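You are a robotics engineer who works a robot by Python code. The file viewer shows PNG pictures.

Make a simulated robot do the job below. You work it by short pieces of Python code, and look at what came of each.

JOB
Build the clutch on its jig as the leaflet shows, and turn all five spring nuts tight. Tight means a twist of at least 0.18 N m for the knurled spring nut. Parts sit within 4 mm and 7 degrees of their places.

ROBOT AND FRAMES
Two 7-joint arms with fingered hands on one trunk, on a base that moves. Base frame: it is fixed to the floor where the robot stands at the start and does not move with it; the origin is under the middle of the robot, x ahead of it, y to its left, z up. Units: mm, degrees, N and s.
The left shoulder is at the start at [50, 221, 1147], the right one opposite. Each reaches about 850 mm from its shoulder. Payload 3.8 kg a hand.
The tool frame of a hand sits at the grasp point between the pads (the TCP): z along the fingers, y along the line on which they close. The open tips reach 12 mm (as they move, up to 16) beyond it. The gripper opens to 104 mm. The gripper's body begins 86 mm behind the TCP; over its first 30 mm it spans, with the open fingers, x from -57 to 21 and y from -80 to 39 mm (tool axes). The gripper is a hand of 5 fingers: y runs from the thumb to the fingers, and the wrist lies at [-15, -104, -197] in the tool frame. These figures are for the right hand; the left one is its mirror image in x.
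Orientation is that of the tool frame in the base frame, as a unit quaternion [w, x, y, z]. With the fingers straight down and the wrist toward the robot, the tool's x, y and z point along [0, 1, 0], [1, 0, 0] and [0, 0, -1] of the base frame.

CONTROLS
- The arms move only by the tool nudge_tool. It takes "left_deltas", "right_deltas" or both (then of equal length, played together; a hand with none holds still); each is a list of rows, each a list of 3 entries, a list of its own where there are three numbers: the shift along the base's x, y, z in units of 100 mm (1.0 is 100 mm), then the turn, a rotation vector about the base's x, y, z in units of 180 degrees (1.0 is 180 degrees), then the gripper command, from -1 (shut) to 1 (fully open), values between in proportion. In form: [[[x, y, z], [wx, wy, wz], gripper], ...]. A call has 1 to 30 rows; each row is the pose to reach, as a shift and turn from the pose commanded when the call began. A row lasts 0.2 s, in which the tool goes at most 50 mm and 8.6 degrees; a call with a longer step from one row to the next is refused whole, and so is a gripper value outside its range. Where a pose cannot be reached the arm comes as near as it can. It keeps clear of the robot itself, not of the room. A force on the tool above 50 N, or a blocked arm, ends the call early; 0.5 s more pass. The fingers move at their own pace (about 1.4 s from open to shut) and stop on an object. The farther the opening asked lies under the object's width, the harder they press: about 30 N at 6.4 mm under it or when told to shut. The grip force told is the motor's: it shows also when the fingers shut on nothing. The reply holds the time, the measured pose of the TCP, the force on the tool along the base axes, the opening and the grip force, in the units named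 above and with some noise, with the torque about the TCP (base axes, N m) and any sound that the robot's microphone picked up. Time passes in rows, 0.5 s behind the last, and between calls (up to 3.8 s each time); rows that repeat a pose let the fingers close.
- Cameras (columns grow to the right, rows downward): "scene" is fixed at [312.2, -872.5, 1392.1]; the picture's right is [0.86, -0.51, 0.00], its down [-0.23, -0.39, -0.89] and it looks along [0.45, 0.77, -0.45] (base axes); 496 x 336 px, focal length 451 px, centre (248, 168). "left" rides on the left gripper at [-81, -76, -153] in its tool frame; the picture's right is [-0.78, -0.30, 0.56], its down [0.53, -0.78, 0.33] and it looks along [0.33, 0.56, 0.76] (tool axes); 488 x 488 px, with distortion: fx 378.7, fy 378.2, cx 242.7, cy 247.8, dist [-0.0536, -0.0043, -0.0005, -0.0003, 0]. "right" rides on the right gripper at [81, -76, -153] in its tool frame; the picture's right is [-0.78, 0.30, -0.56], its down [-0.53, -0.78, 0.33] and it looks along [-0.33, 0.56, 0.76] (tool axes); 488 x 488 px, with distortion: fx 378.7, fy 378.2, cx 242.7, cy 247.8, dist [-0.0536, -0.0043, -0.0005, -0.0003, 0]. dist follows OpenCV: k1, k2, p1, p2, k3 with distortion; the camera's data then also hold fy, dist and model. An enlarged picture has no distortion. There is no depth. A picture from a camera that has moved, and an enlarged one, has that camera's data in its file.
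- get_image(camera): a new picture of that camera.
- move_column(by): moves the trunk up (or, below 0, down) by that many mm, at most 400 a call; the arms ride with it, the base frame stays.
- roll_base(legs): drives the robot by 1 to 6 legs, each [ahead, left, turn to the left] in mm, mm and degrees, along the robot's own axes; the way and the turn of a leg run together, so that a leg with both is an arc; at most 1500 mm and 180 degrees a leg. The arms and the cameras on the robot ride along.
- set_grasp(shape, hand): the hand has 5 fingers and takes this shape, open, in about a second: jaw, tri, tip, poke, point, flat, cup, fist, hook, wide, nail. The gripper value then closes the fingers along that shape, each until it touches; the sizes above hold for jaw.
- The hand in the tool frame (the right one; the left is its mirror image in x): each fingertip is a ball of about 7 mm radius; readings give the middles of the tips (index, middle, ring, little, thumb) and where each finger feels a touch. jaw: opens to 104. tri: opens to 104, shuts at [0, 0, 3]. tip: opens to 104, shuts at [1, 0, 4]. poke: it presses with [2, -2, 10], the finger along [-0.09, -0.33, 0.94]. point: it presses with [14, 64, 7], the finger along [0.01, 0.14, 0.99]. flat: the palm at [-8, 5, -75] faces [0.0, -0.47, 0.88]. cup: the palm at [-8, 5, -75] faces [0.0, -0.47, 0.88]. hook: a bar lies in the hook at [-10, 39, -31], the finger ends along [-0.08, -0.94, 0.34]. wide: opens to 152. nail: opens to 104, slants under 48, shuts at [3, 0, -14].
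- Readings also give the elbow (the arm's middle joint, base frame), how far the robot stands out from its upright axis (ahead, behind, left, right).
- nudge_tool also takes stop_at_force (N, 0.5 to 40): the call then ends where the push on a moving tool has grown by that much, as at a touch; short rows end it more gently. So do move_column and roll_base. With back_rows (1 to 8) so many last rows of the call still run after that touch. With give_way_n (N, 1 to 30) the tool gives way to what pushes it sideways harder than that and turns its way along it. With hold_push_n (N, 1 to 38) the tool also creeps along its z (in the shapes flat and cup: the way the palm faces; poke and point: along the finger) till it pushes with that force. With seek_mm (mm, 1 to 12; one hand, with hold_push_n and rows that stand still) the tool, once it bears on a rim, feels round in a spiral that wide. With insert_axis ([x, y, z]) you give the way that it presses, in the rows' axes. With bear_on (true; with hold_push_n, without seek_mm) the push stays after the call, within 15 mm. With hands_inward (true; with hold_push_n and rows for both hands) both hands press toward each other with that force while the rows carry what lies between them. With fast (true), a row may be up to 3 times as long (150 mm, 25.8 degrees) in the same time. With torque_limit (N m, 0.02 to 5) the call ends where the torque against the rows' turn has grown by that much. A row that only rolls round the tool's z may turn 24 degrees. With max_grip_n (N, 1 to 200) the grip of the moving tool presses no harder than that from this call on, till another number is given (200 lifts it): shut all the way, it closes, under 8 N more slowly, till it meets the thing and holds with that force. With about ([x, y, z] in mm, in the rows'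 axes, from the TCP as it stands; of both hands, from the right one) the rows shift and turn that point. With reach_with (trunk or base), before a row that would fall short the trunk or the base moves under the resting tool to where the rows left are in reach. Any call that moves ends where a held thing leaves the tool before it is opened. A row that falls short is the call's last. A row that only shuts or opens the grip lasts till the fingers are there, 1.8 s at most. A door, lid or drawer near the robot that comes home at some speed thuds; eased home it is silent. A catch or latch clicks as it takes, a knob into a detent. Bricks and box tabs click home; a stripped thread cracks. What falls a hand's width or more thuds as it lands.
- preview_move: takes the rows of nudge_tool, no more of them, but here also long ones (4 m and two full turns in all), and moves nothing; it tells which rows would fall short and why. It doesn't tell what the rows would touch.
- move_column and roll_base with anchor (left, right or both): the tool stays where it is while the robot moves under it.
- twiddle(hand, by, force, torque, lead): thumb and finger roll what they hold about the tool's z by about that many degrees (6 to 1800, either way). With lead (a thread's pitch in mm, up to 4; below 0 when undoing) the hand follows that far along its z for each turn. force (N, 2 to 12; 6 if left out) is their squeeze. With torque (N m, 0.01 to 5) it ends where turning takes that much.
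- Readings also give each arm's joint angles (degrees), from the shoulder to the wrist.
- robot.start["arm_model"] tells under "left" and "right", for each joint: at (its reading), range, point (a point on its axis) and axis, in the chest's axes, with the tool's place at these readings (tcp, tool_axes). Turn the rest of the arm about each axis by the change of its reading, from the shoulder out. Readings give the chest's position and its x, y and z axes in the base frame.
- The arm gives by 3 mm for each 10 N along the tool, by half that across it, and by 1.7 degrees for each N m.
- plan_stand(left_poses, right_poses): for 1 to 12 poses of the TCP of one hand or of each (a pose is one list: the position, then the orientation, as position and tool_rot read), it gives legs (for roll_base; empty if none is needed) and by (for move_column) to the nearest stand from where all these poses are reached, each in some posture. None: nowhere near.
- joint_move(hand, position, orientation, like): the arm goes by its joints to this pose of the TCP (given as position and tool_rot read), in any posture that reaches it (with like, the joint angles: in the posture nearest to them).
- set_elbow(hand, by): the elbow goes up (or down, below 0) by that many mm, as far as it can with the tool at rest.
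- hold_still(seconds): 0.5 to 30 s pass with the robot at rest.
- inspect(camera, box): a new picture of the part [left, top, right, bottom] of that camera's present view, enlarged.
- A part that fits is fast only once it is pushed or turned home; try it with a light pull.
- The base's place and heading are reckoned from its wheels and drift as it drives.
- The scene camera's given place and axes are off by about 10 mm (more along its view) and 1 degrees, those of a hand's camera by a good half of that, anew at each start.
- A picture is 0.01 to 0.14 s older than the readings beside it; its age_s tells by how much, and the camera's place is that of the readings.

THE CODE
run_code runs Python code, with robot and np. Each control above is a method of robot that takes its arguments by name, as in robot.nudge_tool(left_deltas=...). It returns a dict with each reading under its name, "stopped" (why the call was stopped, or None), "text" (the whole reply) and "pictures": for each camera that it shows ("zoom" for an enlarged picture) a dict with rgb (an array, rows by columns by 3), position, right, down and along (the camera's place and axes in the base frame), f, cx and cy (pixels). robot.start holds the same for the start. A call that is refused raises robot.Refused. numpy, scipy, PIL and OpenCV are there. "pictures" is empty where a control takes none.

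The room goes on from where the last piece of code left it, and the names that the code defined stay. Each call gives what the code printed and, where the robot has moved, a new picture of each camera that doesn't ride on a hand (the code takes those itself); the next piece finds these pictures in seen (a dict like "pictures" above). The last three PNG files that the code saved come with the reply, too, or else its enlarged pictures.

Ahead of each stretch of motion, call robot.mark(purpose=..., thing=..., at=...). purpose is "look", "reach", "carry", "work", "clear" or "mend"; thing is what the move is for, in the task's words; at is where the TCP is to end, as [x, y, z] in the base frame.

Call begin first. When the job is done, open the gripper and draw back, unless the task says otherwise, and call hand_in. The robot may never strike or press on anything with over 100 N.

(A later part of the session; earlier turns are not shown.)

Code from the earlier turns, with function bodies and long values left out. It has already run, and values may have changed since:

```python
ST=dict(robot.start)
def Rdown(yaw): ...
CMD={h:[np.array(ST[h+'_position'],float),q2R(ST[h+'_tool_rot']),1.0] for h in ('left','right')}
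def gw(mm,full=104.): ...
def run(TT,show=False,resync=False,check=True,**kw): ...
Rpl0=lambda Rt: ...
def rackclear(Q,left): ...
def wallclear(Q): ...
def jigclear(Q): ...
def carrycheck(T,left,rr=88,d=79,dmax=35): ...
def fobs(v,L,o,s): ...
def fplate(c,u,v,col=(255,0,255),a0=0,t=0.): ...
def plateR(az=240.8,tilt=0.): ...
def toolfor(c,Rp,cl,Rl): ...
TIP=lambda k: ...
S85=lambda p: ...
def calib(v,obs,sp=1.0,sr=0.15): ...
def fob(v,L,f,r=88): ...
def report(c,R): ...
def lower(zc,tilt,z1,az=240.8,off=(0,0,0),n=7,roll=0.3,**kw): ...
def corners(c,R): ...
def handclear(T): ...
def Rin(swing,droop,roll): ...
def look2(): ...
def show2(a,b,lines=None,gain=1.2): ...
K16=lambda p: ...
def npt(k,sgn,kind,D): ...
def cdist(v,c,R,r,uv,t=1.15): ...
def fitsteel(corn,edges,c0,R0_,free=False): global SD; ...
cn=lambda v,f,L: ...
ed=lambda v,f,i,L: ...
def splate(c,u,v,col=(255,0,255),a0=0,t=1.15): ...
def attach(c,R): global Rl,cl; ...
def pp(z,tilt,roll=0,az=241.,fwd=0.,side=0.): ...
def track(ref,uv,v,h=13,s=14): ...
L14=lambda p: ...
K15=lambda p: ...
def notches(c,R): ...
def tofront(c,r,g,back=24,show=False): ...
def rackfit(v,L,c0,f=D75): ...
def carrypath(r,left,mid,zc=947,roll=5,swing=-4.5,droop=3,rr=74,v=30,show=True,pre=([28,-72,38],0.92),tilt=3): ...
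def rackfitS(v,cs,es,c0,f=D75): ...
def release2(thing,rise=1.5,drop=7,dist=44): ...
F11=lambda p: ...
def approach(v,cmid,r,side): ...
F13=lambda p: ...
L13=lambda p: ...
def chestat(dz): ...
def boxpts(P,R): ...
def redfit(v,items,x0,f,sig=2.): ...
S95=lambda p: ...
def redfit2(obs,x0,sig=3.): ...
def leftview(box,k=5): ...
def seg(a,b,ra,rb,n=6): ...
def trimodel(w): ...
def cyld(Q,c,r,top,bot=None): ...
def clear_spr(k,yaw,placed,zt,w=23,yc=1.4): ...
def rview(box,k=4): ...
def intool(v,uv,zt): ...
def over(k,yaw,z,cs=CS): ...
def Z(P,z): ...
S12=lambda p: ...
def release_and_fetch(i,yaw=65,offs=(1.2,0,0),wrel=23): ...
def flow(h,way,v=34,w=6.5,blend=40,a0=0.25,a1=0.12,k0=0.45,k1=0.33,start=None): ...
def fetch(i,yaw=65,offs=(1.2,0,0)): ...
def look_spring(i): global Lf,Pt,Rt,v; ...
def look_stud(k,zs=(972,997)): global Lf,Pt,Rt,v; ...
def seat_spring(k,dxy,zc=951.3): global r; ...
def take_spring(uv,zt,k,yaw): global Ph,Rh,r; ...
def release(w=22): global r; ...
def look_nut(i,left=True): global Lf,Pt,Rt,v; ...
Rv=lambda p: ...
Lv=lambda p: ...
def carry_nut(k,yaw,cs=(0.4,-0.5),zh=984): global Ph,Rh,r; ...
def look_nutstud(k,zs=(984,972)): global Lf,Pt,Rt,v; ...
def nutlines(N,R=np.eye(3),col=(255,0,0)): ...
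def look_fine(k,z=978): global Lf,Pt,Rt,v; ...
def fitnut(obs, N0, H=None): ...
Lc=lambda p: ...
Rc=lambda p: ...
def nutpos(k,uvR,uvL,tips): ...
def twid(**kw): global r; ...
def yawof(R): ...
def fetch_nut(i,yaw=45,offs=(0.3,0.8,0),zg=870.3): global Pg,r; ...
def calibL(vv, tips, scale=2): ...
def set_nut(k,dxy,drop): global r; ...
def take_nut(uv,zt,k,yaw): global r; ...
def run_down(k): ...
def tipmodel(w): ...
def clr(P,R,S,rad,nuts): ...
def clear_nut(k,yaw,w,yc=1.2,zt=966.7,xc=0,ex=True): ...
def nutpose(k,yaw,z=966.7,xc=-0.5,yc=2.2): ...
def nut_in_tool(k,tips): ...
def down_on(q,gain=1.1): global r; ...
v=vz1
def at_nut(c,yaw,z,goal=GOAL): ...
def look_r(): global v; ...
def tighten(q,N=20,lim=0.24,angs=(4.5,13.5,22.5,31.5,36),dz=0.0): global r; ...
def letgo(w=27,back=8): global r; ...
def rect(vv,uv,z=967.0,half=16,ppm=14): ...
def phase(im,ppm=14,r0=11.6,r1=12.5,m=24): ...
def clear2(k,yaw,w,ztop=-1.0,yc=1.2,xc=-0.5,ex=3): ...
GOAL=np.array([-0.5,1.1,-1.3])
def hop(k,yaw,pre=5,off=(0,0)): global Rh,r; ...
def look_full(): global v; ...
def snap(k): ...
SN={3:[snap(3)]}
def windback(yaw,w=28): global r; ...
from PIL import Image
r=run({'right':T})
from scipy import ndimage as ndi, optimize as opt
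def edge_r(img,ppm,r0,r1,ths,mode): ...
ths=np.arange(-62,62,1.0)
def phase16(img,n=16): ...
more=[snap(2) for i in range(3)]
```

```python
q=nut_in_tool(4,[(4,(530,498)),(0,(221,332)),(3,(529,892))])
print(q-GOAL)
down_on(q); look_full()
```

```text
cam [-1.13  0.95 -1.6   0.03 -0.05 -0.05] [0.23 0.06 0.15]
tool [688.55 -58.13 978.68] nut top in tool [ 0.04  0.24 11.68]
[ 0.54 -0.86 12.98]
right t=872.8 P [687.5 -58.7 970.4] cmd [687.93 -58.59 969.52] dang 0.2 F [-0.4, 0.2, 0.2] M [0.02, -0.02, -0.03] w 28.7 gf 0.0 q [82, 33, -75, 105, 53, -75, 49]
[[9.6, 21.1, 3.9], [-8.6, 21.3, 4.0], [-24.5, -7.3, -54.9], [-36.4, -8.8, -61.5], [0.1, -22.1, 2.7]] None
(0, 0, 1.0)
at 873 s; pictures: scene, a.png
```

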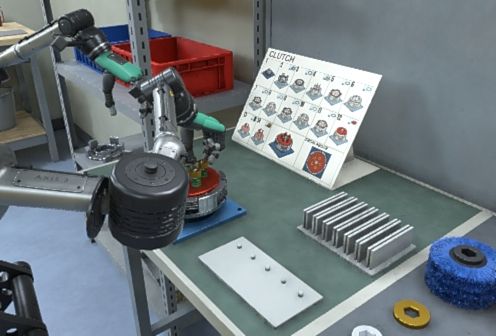

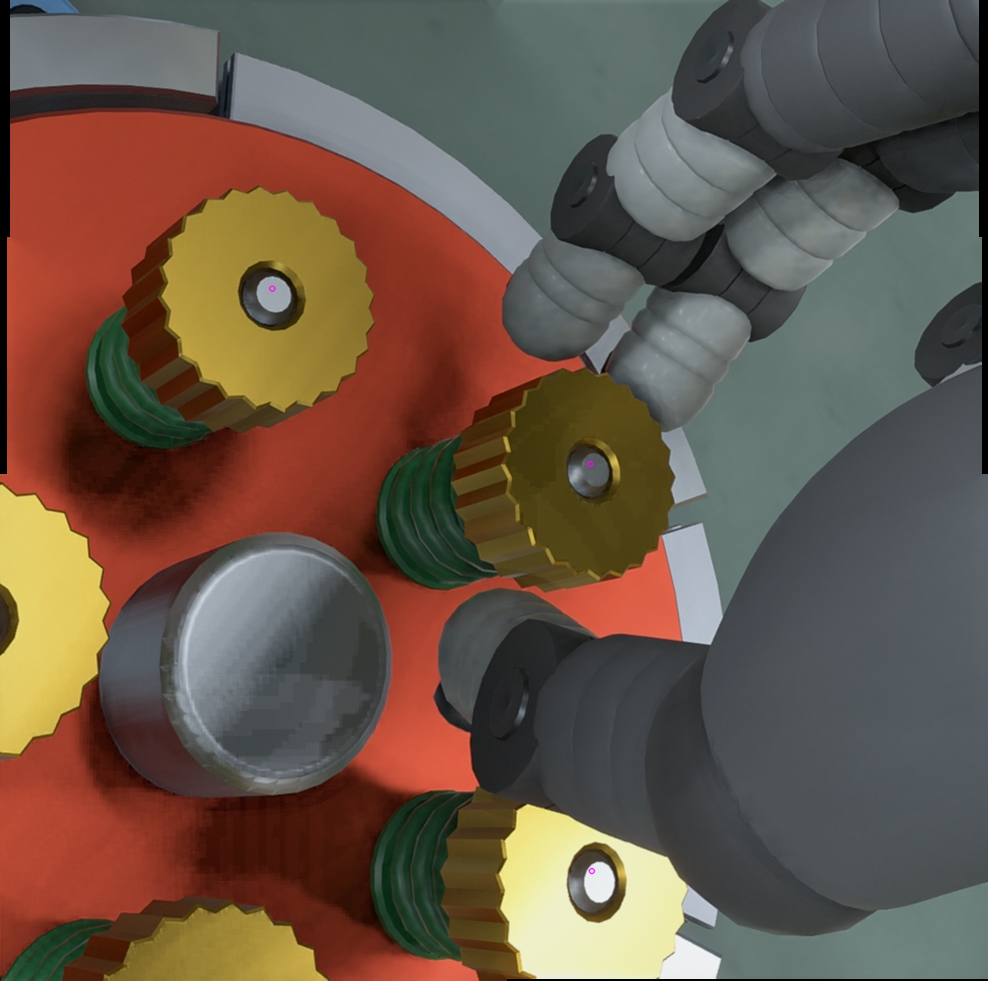

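```python
q=nut_in_tool(4,[(4,(593,469)),(0,(274,294)),(3,(600,882))])
print(q-GOAL)
SN[4]=[snap(4)]
print(np.round(phase16(SN[4][0][1]),2))
# nut 277 now, for comparing with its picture before the stroke
vz=rview([215,395,297,477],6); vz.d=v.d.copy(); c=vz.proj(Z(TIP(3),967.0))
s3=(rect(vz,c,half=14,ppm=17),rect(vz,c,half=5,ppm=47.6))
im=np.vstack([np.hstack([np.asarray(SN[3][0][0]),np.asarray(s3[0])]),np.hstack([np.asarray(SN[3][0][1]),np.asarray(s3[1])])])
Image.fromarray(im.astype(np.uint8)).save('b.png')
print(phase16(SN[3][0][1]),phase16(s3[1]))
```

```text
cam [ 0.97  0.57 -1.65  0.06 -0.06 -0.14] [0.27 0.05 0.19]
tool [686.95 -58.37 966.25] nut top in tool [-0.37  1.78 -0.75]
[0.13 0.68 0.55]
[11.    0.03  0.01]
(np.float64(12.25539683563706), np.float64(0.027434003874355354), np.float64(0.018014347999032676)) (np.float64(22.341075598388755), np.float64(0.010894047467414817), np.float64(0.09594447019733998))
at 873 s; pictures: b.png
```

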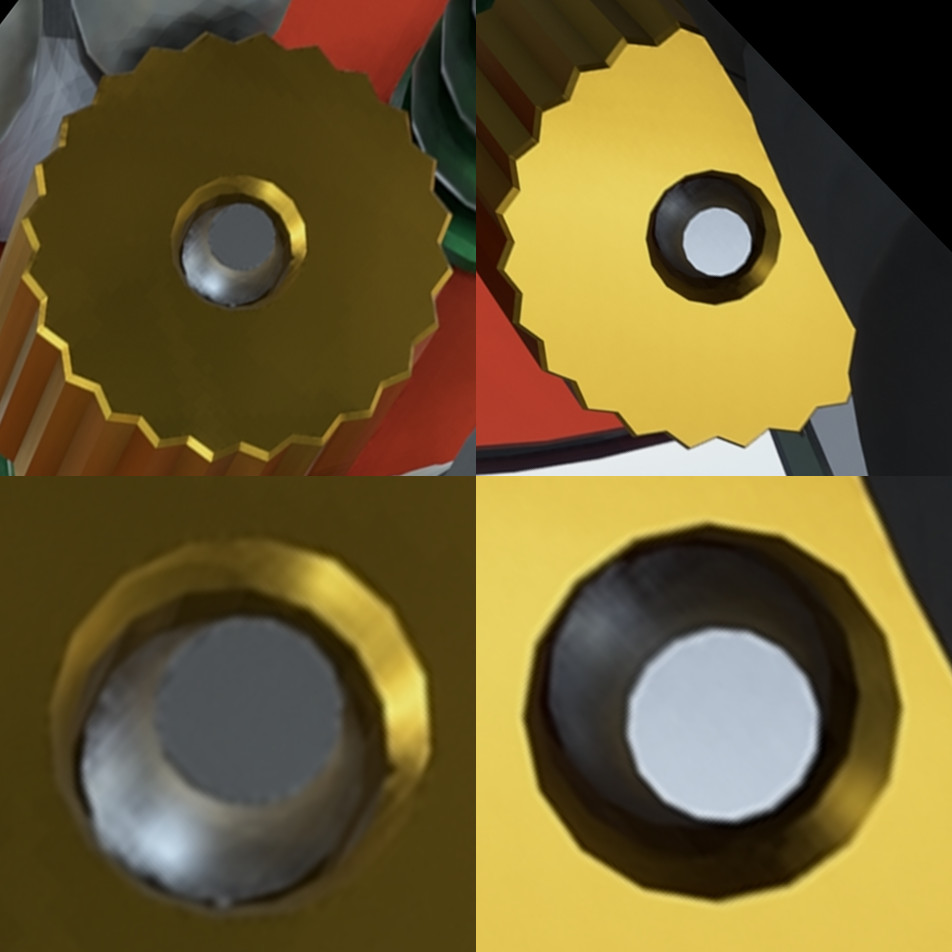

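```python
rr=robot.get_image(camera='right'); print(list(rr.keys())); print(rr['text'][:600])
print(r['text'])
```

```text
['stopped', 'text', 'taken', 'pictures']
taken
clock: 872.8
left_position: [588.5, 121.9, 1051.5]
left_tool_rot: [0.0, 0.923, 0.384, 0.003]
left_force: [-0.3, -0.5, -0.4]
left_moment: [0.02, -0.01, -0.01]
left_width: 60.0
left_grasp_force: 0.1
left_shape: wide
left_fingertips: [[-6.1, 37.5, 3.5], [11.4, 36.7, 3.1], [26.3, 37.9, -0.4], [43.3, 39.5, -12.3], [0.4, -38.1, 3.0]]
left_joint angles: [64.0, 67.6, -40.6, 126.6, 85.7, -75.4, 8.6]
left_elbow: [320.0, 434.6, 1124.2]
right_position: [687.5, -58.7, 970.4]
right_tool_rot: [0.0, 0.559, 0.829, -0.002]
right_force: [-0.4, 0.2, 0.2]
right_moment: [0.02, -0.02, -0.03]
right_width: 28.7
right_grasp_force: 0.0
right_shape: tri
right_fingertips: [[9.6, 21.1, 3.9], [-8.6, 21.3, 4.0], [-24.5, -7.3, -54.9], [-36.4, -8.8, -61.5], [0.1, -22.1, 2.7]]
right_joint angles: [82.3, 32.8, -75.1, 104.9, 52.7, -75.0, 49.0]
right_elbow: [459.4, -403.6, 1117.4]
right joints allow a turn about the tool's z of: [140.0, -140.0]
trunk travel left (down, up): [-250.0, 206.0]
robot x, y, heading: [158.4, -51.8, 0.4]
stands out: [589.0, 352.0, 560.0, 423.0]
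chest position: [162.5, -51.5, 1177.2]
chest axes: [[0.9936, 0.0029, -0.1132], [-0.0029, 1.0, -0.0001], [0.1132, 0.0004, 0.9936]]
at 873 s; pictures: none, as the robot has not moved
```

```python
tighten(q,N=24,lim=0.25,angs=(4.5,13.5,22.5,29,31,31,31),dz=-0.6)
print([l for l in r['text'].split('\n') if 'mean' in l or 'moment' in l])
```

```text
> right_mean force: [0.51, 1.59, 0.81]
  > right_touch: [[6.6, 12.0, 2.6], [-7.3, 13.3, 4.8], -, -, [-0.3, -10.7, 1.8]]
right t=876.9 P [687.9 -57.9 968.3] cmd [688.51 -58.22 968.92] dang 0.5 F [0.8, 1.4, 1.4] M [0.0, -0.05, 0.24] w 16.6 gf 24.2 q [83, 24, -77, 102, 42, -95, 80]
[[9.5, 13.2, 3.1], [-9.2, 17.8, 4.0], [-25.8, -5.1, -64.4], [-37.5, -5.8, -71.3], [-1.1, -15.3, 1.9]] [[6.6, 12.0, 2.6], [-7.3, 13.3, 4.8], None, None, [-0.3, -10.7, 1.8]]
turned 30.59844184266066 Mz 0.24 chest [162.6, -50.3, 1179.4]
['left_mean force: [-0.05, 0.14, 0.18]', 'left_moment: [-0.04, -0.01, 0.02]', 'right_mean force: [0.51, 1.59, 0.81]', 'right_moment: [0.0, -0.05, 0.24]']
at 877 s; pictures: scene
```

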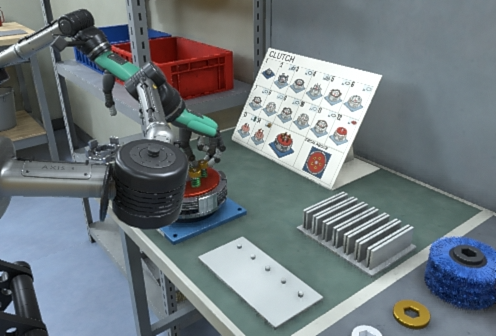

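```python
letgo(28,8)
hop(0,85)
```

```text
right t=877.8 P [688.8 -58.7 968.2] cmd [688.51 -58.22 968.92] dang 0.5 F [-0.7, 0.3, 0.2] M [0.0, -0.01, 0.01] w 23.8 gf 0.1 q [82, 26, -77, 104, 44, -90, 73]
[[10.4, 19.1, 3.9], [-8.8, 21.2, 3.2], [-25.8, -5.1, -64.4], [-37.5, -5.8, -71.3], [-0.5, -19.0, 3.1]] None
[(0, 975), (0, 986), (2, 994), (4, 994), (7, 994), (10, 994), (12, 994), (15, 994), (18, 994), (20, 994), (23, 994), (26, 994), (29, 994), (31, 994), (34, 994), (37, 994), (39, 994), (41, 993), (42, 987), (42, 982)]
right t=882.1 P [672.2 -19.1 982.6] cmd [671.19 -19.71 982.5 ] dang 0.3 F [-0.2, 0.3, -0.6] M [0.02, 0.0, -0.01] w 29.3 gf 0.1 q [81, 25, -67, 85, 92, -72, -30]
[[8.6, 21.2, 3.9], [-8.8, 22.1, 3.9], [-24.3, -7.0, -56.5], [-36.3, -8.1, -62.5], [0.1, -22.0, 2.9]] None
(0, 0, 1.0)
at 882 s; pictures: scene, a.png
```

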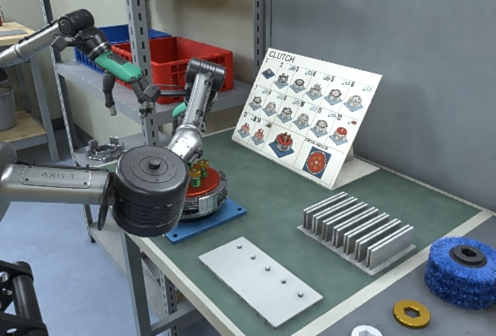

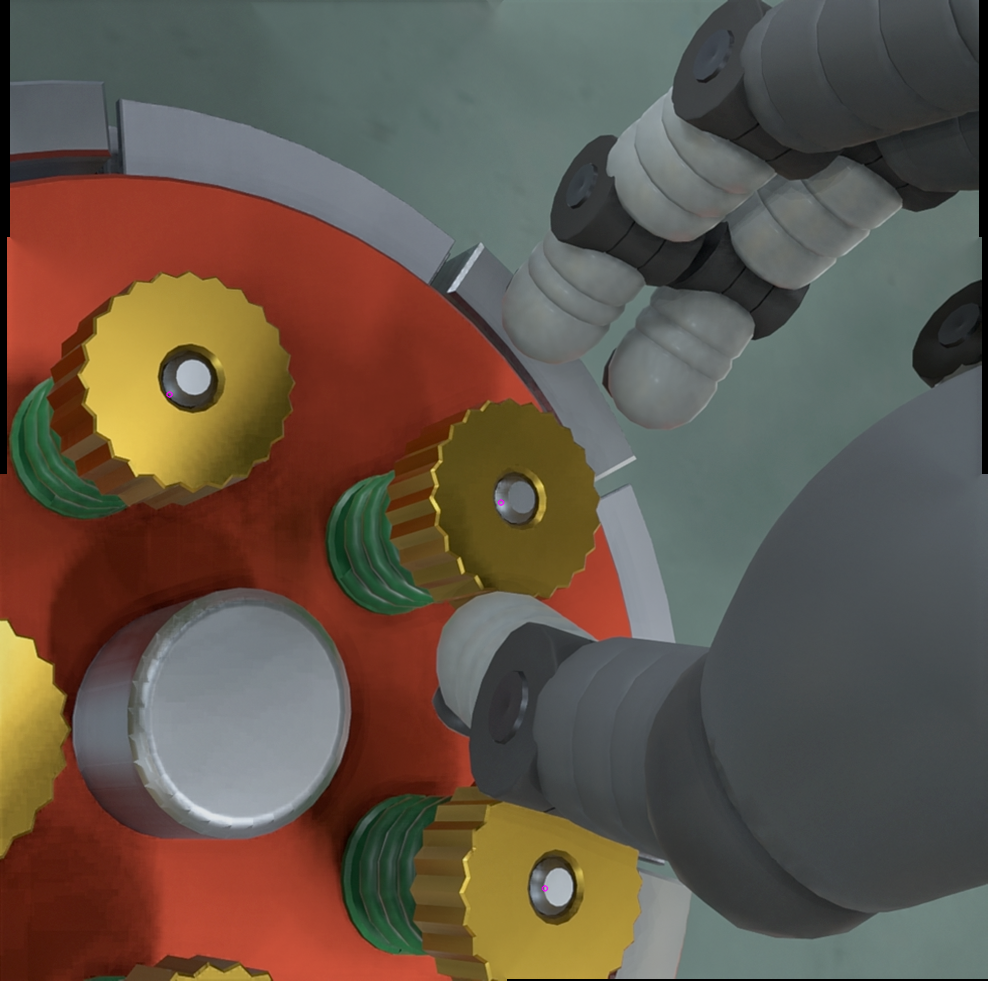

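```python
q=nut_in_tool(0,[(0,(520,497)),(1,(194,377)),(4,(559,887))])
print(q-GOAL)
down_on(q+[0,0,0.5]); look_full()
```

```text
cam [-0.08 -2.41 -2.79 -0.04 -0.13  1.17] [0.13 0.39 0.17]
tool [671.53 -19.62 979.39] nut top in tool [ 1.18 -0.06 12.38]
[ 1.68 -1.16 13.68]
right t=883.5 P [669.9 -19.9 967.1] cmd [669.24 -20.82 968.32] dang 0.4 F [-0.5, 0.5, 0.5] M [0.04, 0.0, 0.0] w 29.3 gf 0.0 q [79, 26, -68, 86, 91, -71, -31]
[[8.6, 21.2, 3.9], [-8.8, 22.1, 3.9], [-24.3, -7.0, -56.5], [-36.3, -8.1, -62.5], [0.1, -22.0, 2.9]] None
(0, 0, 1.0)
at 884 s; pictures: scene, a.png
```

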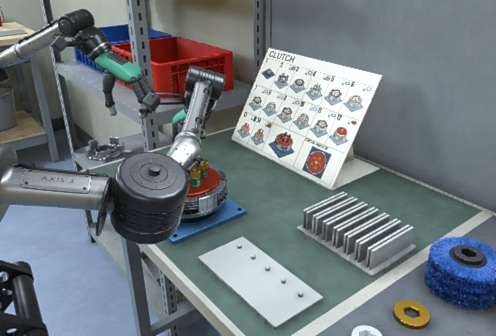

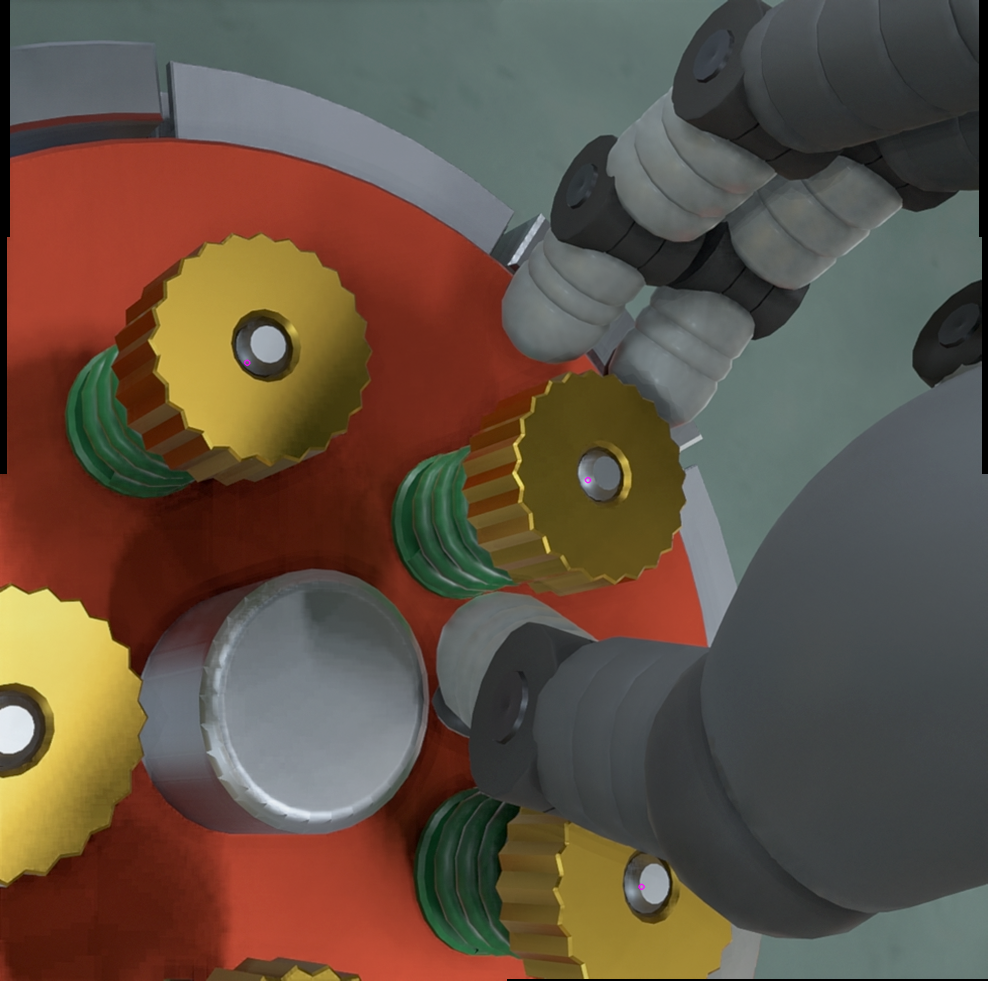

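```python
q=nut_in_tool(0,[(0,(605,473)),(1,(268,344)),(4,(655,884))])
print(q-GOAL)
SN[0]=[snap(0)]
print(np.round(phase16(SN[0][0][1]),2))
vz=rview([232,395,314,477],6); vz.d=v.d.copy(); c=vz.proj(Z(TIP(4),967.0))
s4=(rect(vz,c,half=14,ppm=17),rect(vz,c,half=5,ppm=47.6))
im=np.vstack([np.hstack([np.asarray(SN[4][0][0]),np.asarray(s4[0])]),np.hstack([np.asarray(SN[4][0][1]),np.asarray(s4[1])])])
Image.fromarray(im.astype(np.uint8)).save('b.png')
```

```text
cam [ 0.17 -1.94 -2.85 -0.05 -0.14  0.88] [0.13 0.39 0.16]
tool [669.51 -20.91 964.44] nut top in tool [-0.83  1.29 -2.56]
[-0.33  0.19 -1.26]
[1.12 0.02 0.01]
at 884 s; pictures: b.png
```

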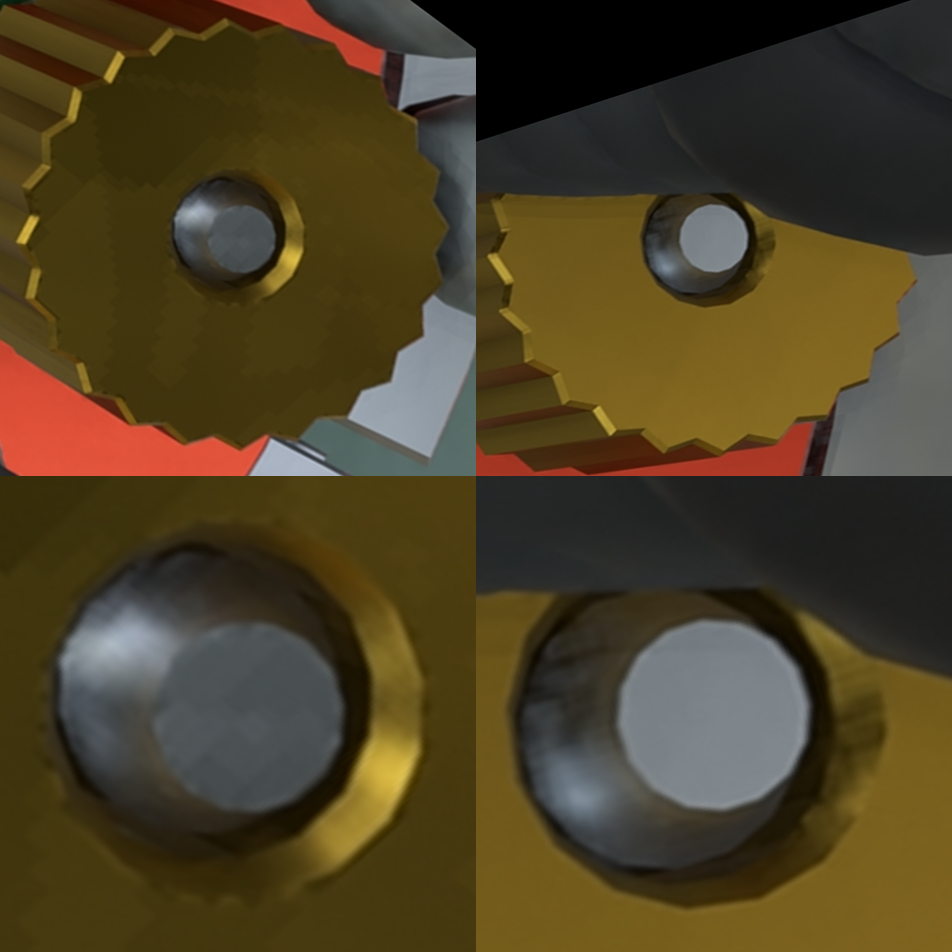

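```python
tighten(q,N=24,lim=0.25,angs=(4.5,13.5,22.5,29,32,32,32),dz=0.0)
print([l for l in r['text'].split('\n') if 'mean' in l or 'moment' in l])
```

```text
> right_mean force: [-1.84, 2.78, -0.08]
  > right_touch: [[6.8, 12.7, 4.1], [-8.5, 14.6, 4.0], -, -, [-1.9, -10.1, 2.4]]
right t=886.7 P [668.5 -20.5 967.9] cmd [669.58 -20.65 968.32] dang 0.4 F [-1.6, 3.1, 0.5] M [0.05, 0.01, 0.17] w 16.8 gf 23.8 q [80, 31, -72, 100, 69, -65, 13]
[[9.3, 16.3, 4.4], [-10.0, 18.0, 4.5], [-25.3, -3.7, -64.5], [-37.2, -4.9, -70.1], [-1.8, -14.5, 1.9]] [[6.8, 12.7, 4.1], [-8.5, 14.6, 4.0], None, None, [-1.9, -10.1, 2.4]]
turned 31.58019391597537 Mz 0.17 chest [162.3, -49.7, 1178.4]
['left_mean force: [0.32, 0.17, -0.13]', 'left_moment: [0.03, -0.01, -0.03]', 'right_mean force: [-1.84, 2.78, -0.08]', 'right_moment: [0.05, 0.01, 0.17]']
at 887 s; pictures: scene
```

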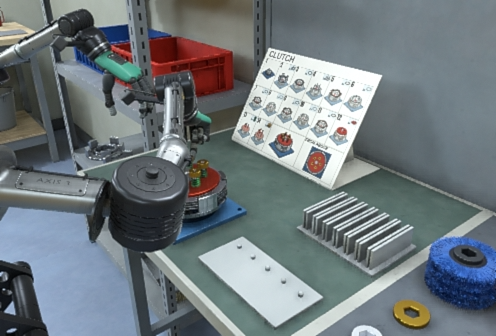

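```python
windback(85)
look_full()
```

```text
right t=888.6 P [670.  -20.6 967.1] cmd [669.58 -20.65 968.32] dang 0.4 F [-0.2, -0.4, -0.8] M [-0.02, 0.01, 0.01] w 28.5 gf 0.0 q [80, 26, -69, 86, 92, -70, -31]
[[9.0, 21.5, 4.4], [-8.9, 20.9, 4.2], [-25.0, -6.7, -56.2], [-35.6, -8.3, -62.1], [0.6, -22.5, 2.8]] None
(0, 0, 1.0)
at 889 s; pictures: scene, a.png
```

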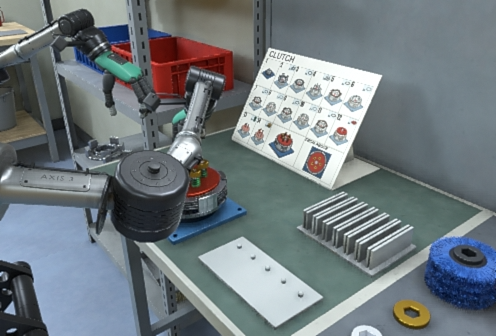

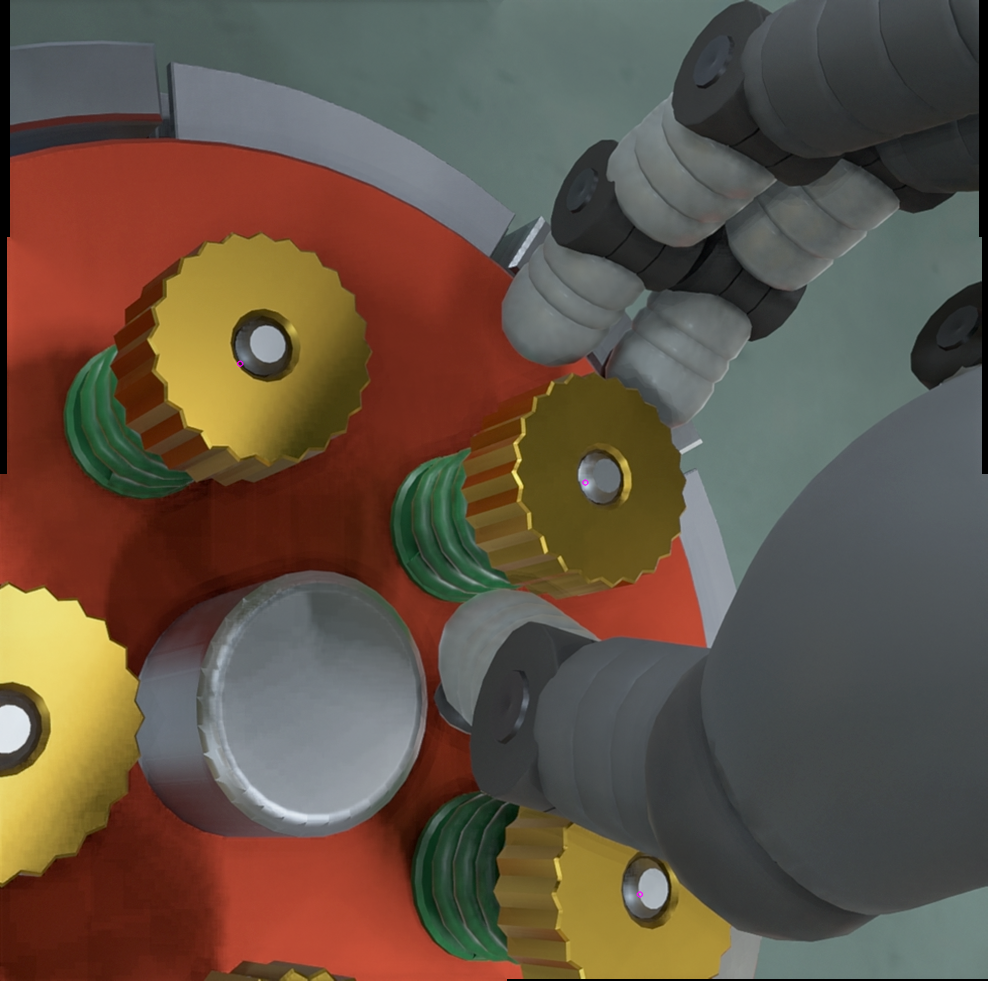

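```python
q=nut_in_tool(0,[(0,(605,476)),(1,(267,344)),(4,(653,888))])
print(q-GOAL)
SN[0].append(snap(0))
def phase24(img,rng=(0,360)):
    g=np.asarray(img).astype(float); c=(g.shape[0]-1)/2; ppm=17
    Y=g[...,1]-g[...,2]   # yellow against grey/red
    t=np.radians(np.arange(rng[0],rng[1],0.5)); out=0
    acc=[]
    for rr_ in np.arange(11.7,12.4,0.1):
        p=ndi.map_coordinates(Y,[c-rr_*ppm*np.sin(t),c+rr_*ppm*np.cos(t)],order=1); acc.append(p)
    p=np.mean(acc,0); p=p-ndi.uniform_filter1d(p,30)
    z=np.sum(p*np.exp(1j*24*t)); return (np.degrees(np.angle(z))/24)%15
for s in SN[0]: print(np.round(phase16(s[1]),2), phase24(s[0],(60,200)))
a=[np.asarray(s[0]) for s in SN[0]]; b=[np.asarray(s[1]) for s in SN[0]]
Image.fromarray(np.vstack([np.hstack(a),np.hstack(b)]).astype(np.uint8)).save('b.png')
```

```text
cam [-0.42 -3.02 -1.64 -0.06 -0.13  1.2 ] [0.14 0.37 0.16]
tool [669.61 -20.51 964.26] nut top in tool [-0.78  0.88 -2.73]
[-0.28 -0.22 -1.43]
[1.12 0.02 0.01] 11.99216397382795
[6.56 0.03 0.01] 10.133513847894228
at 889 s; pictures: b.png
```

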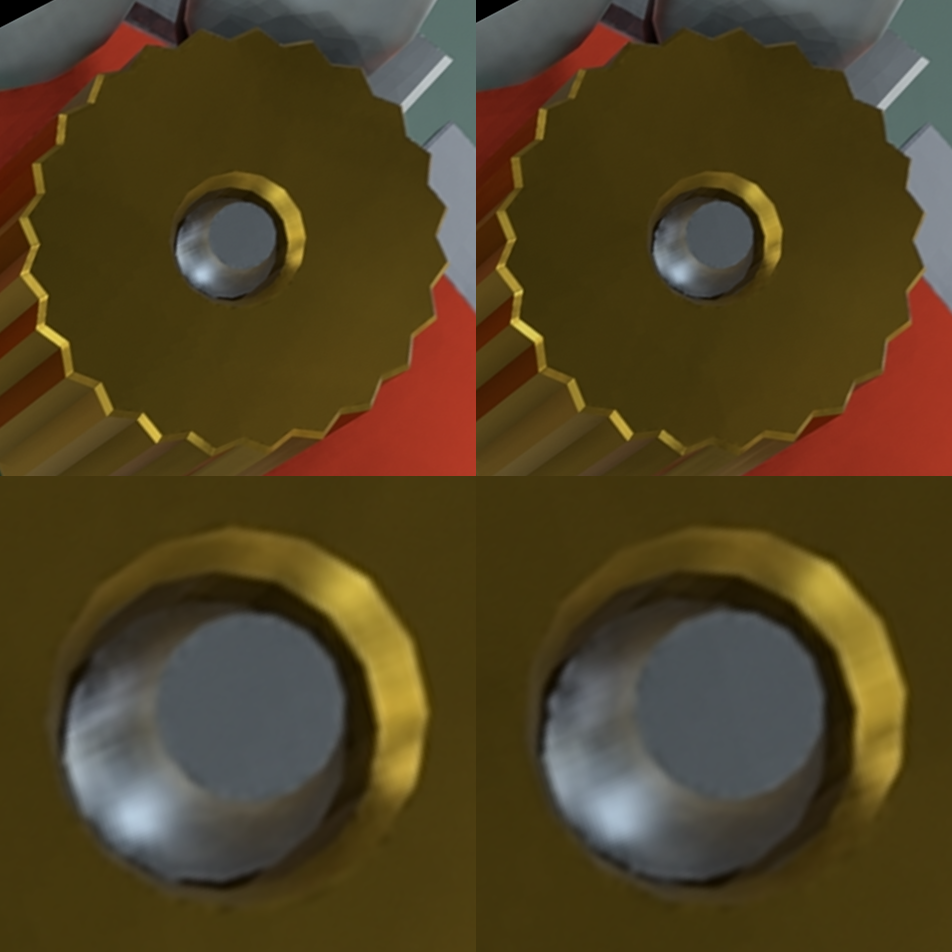

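```python
tighten(q,N=24,lim=0.25,angs=(4.5,13.5,22.5,29,32,32,32),dz=0.0)
print([l for l in r['text'].split('\n') if 'mean' in l or 'moment' in l])
```

```text
> right_mean force: [-1.99, 2.52, 0.01]
  > right_touch: [[7.1, 12.1, 3.2], [-8.2, 13.5, 3.9], -, -, [-1.1, -10.3, 2.4]]
right t=892.5 P [668.7 -18.3 968. ] cmd [669.85 -20.9  968.32] dang 0.4 F [-1.4, 2.3, 0.5] M [0.06, -0.05, 0.23] w 17.0 gf 23.8 q [81, 31, -73, 100, 70, -64, 14]
[[9.7, 14.7, 3.5], [-9.2, 18.3, 4.0], [-24.5, -4.5, -66.3], [-37.2, -6.1, -70.3], [-1.2, -15.8, 2.3]] [[7.1, 12.1, 3.2], [-8.2, 13.5, 3.9], None, None, [-1.1, -10.3, 2.4]]
turned 31.58006788896614 Mz 0.23 chest [161.9, -50.5, 1179.1]
['left_mean force: [0.19, -0.02, 0.03]', 'left_moment: [-0.02, 0.04, 0.03]', 'right_mean force: [-1.99, 2.52, 0.01]', 'right_moment: [0.06, -0.05, 0.23]']
at 893 s; pictures: scene
```

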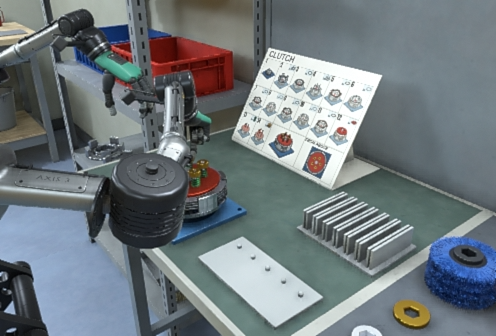

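```python
windback(85)
look_full()
```

```text
right t=894.4 P [669.6 -19.7 969.3] cmd [669.85 -20.9  968.32] dang 0.2 F [0.6, -0.3, -0.5] M [-0.02, 0.03, -0.03] w 29.1 gf 0.0 q [80, 26, -70, 86, 93, -69, -31]
[[8.1, 20.6, 3.6], [-8.2, 20.9, 4.1], [-25.0, -6.6, -57.1], [-36.5, -8.4, -63.1], [-1.0, -22.0, 3.1]] None
(0, 0, 1.0)
at 894 s; pictures: scene, a.png
```

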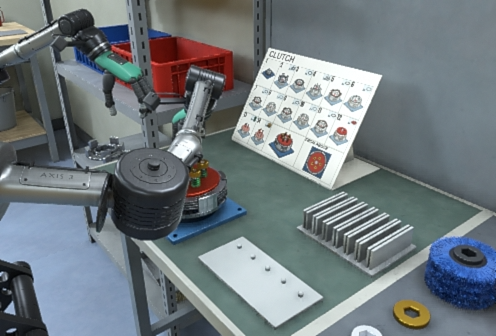

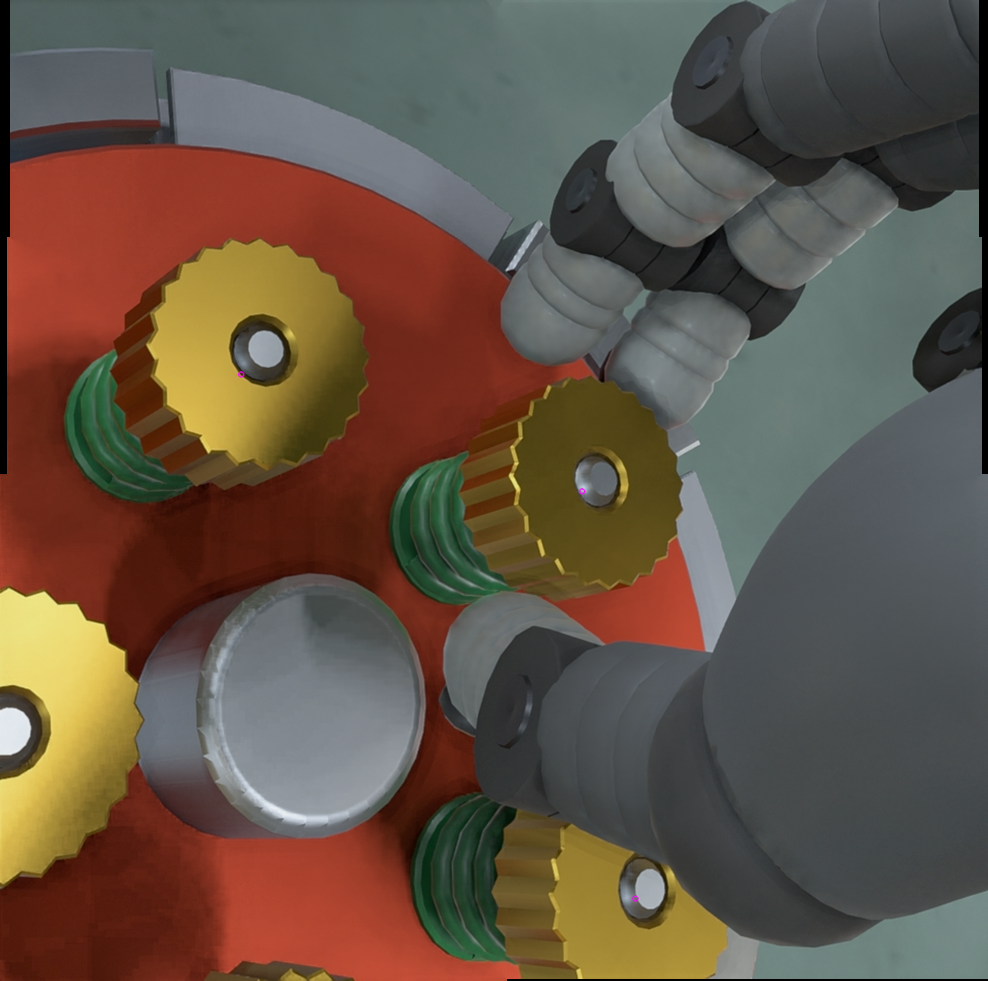

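```python
q=nut_in_tool(0,[(0,(602,479)),(1,(266,349)),(4,(650,889))])
print(q-GOAL)
SN[0].append(snap(0))
for s in SN[0]: print(np.round(phase16(s[1]),2), phase24(s[0],(60,200)))
a=[np.asarray(s[0]) for s in SN[0]]; b=[np.asarray(s[1]) for s in SN[0]]
Image.fromarray(np.vstack([np.hstack(a),np.hstack(b)]).astype(np.uint8)).save('b.png')
```

```text
cam [ 0.22 -2.97 -2.8  -0.06 -0.14  1.08] [0.11 0.36 0.17]
tool [669.11 -20.54 965.5 ] nut top in tool [-1.26  0.95 -1.49]
[-0.76 -0.15 -0.19]
[1.12 0.02 0.01] 11.99216397382795
[6.56 0.03 0.01] 10.133513847894228
[13.97  0.02  0.02] 10.530076674368097
at 894 s; pictures: b.png
```

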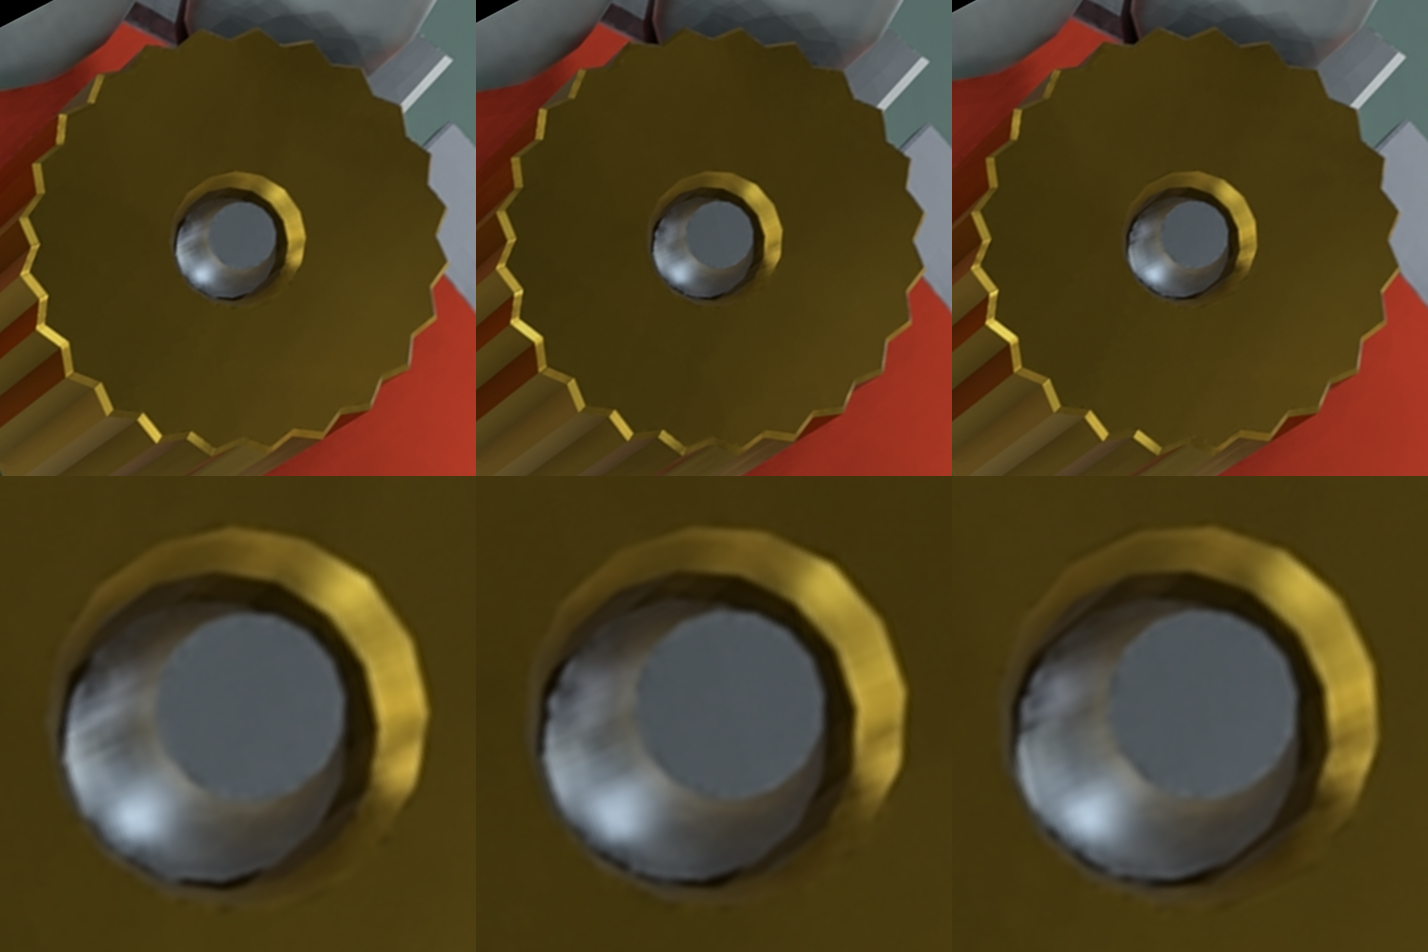

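```python
tighten(GOAL+0.6*(q-GOAL),N=24,lim=0.25,angs=(4.5,13.5,22.5,28,30,30),dz=-0.3)
print([l for l in r['text'].split('\n') if 'mean' in l or 'moment' in l])
```

```text
> right_touch: [[5.6, 6.8, 2.7], [-9.9, 11.6, 2.9], -, -, [7.2, -0.5, -2.3]]
  > stopped in row 9 (right hand): the torque grew by the amount asked; the commanded pose is now the measured one
STOPPED: stopped in row 9 (right hand): the torque grew by the amount asked; the commanded pose is now the measured one
right t=897.8 P [668.4 -15.6 967.5] cmd [668.4 -15.6 967.5] dang 0.0 F [2.2, 12.6, 0.4] M [-0.01, -0.1, 0.07] w 16.3 gf 24.3 q [81, 31, -73, 99, 72, -64, 11]
[[7.7, 10.1, 2.2], [-10.9, 15.4, 3.8], [-24.4, -4.1, -65.1], [-36.5, -4.4, -69.8], [11.9, -3.6, -2.4]] [[5.6, 6.8, 2.7], [-9.9, 11.6, 2.9], None, None, [7.2, -0.5, -2.3]]
turned 29.18890084796586 Mz 0.07 chest [161.6, -49.7, 1178.5]
['left_moment: [0.01, -0.02, 0.0]', 'right_moment: [-0.01, -0.1, 0.07]']
at 898 s; pictures: scene
```

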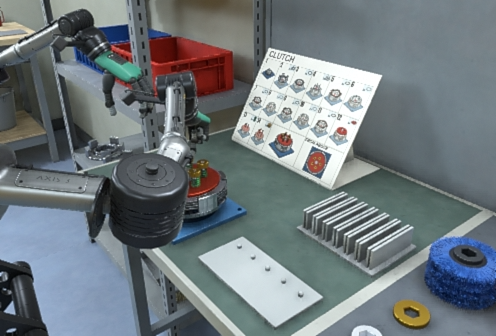

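```python
P1,R0,g0=CMD['right']; y0=yawof(R0)
Pc=np.array([669.7,-20.4,968.6])
robot.mark(purpose='clear',thing='spring nut',at=[float(x) for x in Pc])
Pa=P1+[0.3,1.0,0.3]
T=[(Pa,R0,gw(18)),(Pa,R0,gw(24)),(0.5*(Pa+Pc),Rdown(y0+4),gw(28)),(Pc,Rdown(y0+11),gw(28)),(Pc,Rdown(y0+18),gw(28)),(Pc,Rdown(y0+25),gw(28)),(Pc,Rdown(85),gw(28))]
r=run({'right':T}); print(ST['right_fingertips'],r.get('right_touch'))
look_full()
```

```text
> right_touch: [[5.5, 15.4, 3.9], [-5.2, 17.2, 4.1], -, -, -]
right t=900.1 P [671.2 -23.9 969.6] cmd [669.7 -20.4 968.6] dang 0.6 F [0.7, 1.8, -1.0] M [0.01, 0.0, -0.03] w 26.8 gf 0.1 q [80, 27, -69, 86, 92, -70, -30]
[[8.6, 22.4, 4.2], [-9.0, 21.9, 4.0], [-25.0, -7.4, -55.8], [-36.6, -7.6, -62.0], [0.4, -22.2, 2.5]] [[5.5, 15.4, 3.9], [-5.2, 17.2, 4.1], None, None, None]
(0, 0, 1.0)
at 900 s; pictures: scene, a.png
```

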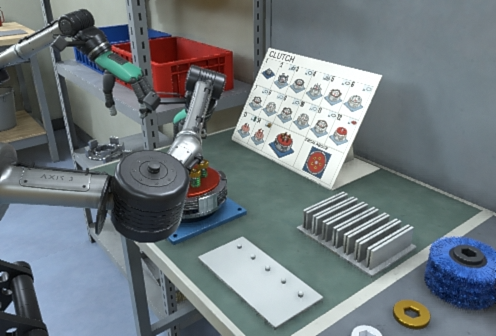

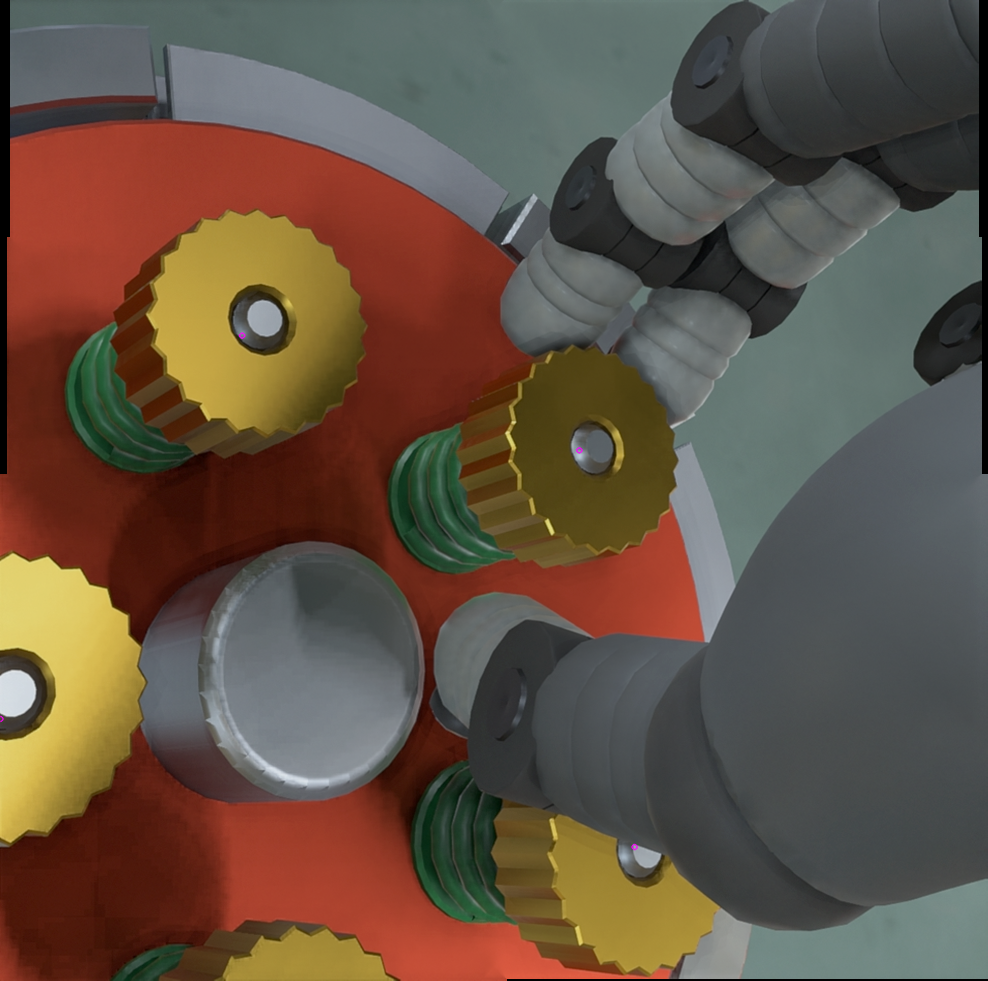

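```python
q=nut_in_tool(0,[(0,(597,446)),(1,(264,319)),(2,(16,693))])
print(q-GOAL)
SN[0].append(snap(0))
for s in SN[0]: print(np.round(phase16(s[1]),2), phase24(s[0],(60,200)))
a=[np.asarray(s[0]) for s in SN[0][1:]]; b=[np.asarray(s[1]) for s in SN[0][1:]]
Image.fromarray(np.vstack([np.hstack(a),np.hstack(b)]).astype(np.uint8)).save('b.png')
```

```text
cam [ 0.28 -2.86 -1.71 -0.02 -0.02  1.22] [0.31 0.12 0.17]
tool [669.99 -25.   967.18] nut top in tool [-0.01  5.36  0.14]
[0.49 4.26 1.44]
[1.12 0.02 0.01] 11.99216397382795
[6.56 0.03 0.01] 10.133513847894228
[13.97  0.02  0.02] 10.530076674368097
[5.72 0.03 0.01] 3.9839093986500456
at 900 s; pictures: b.png
```

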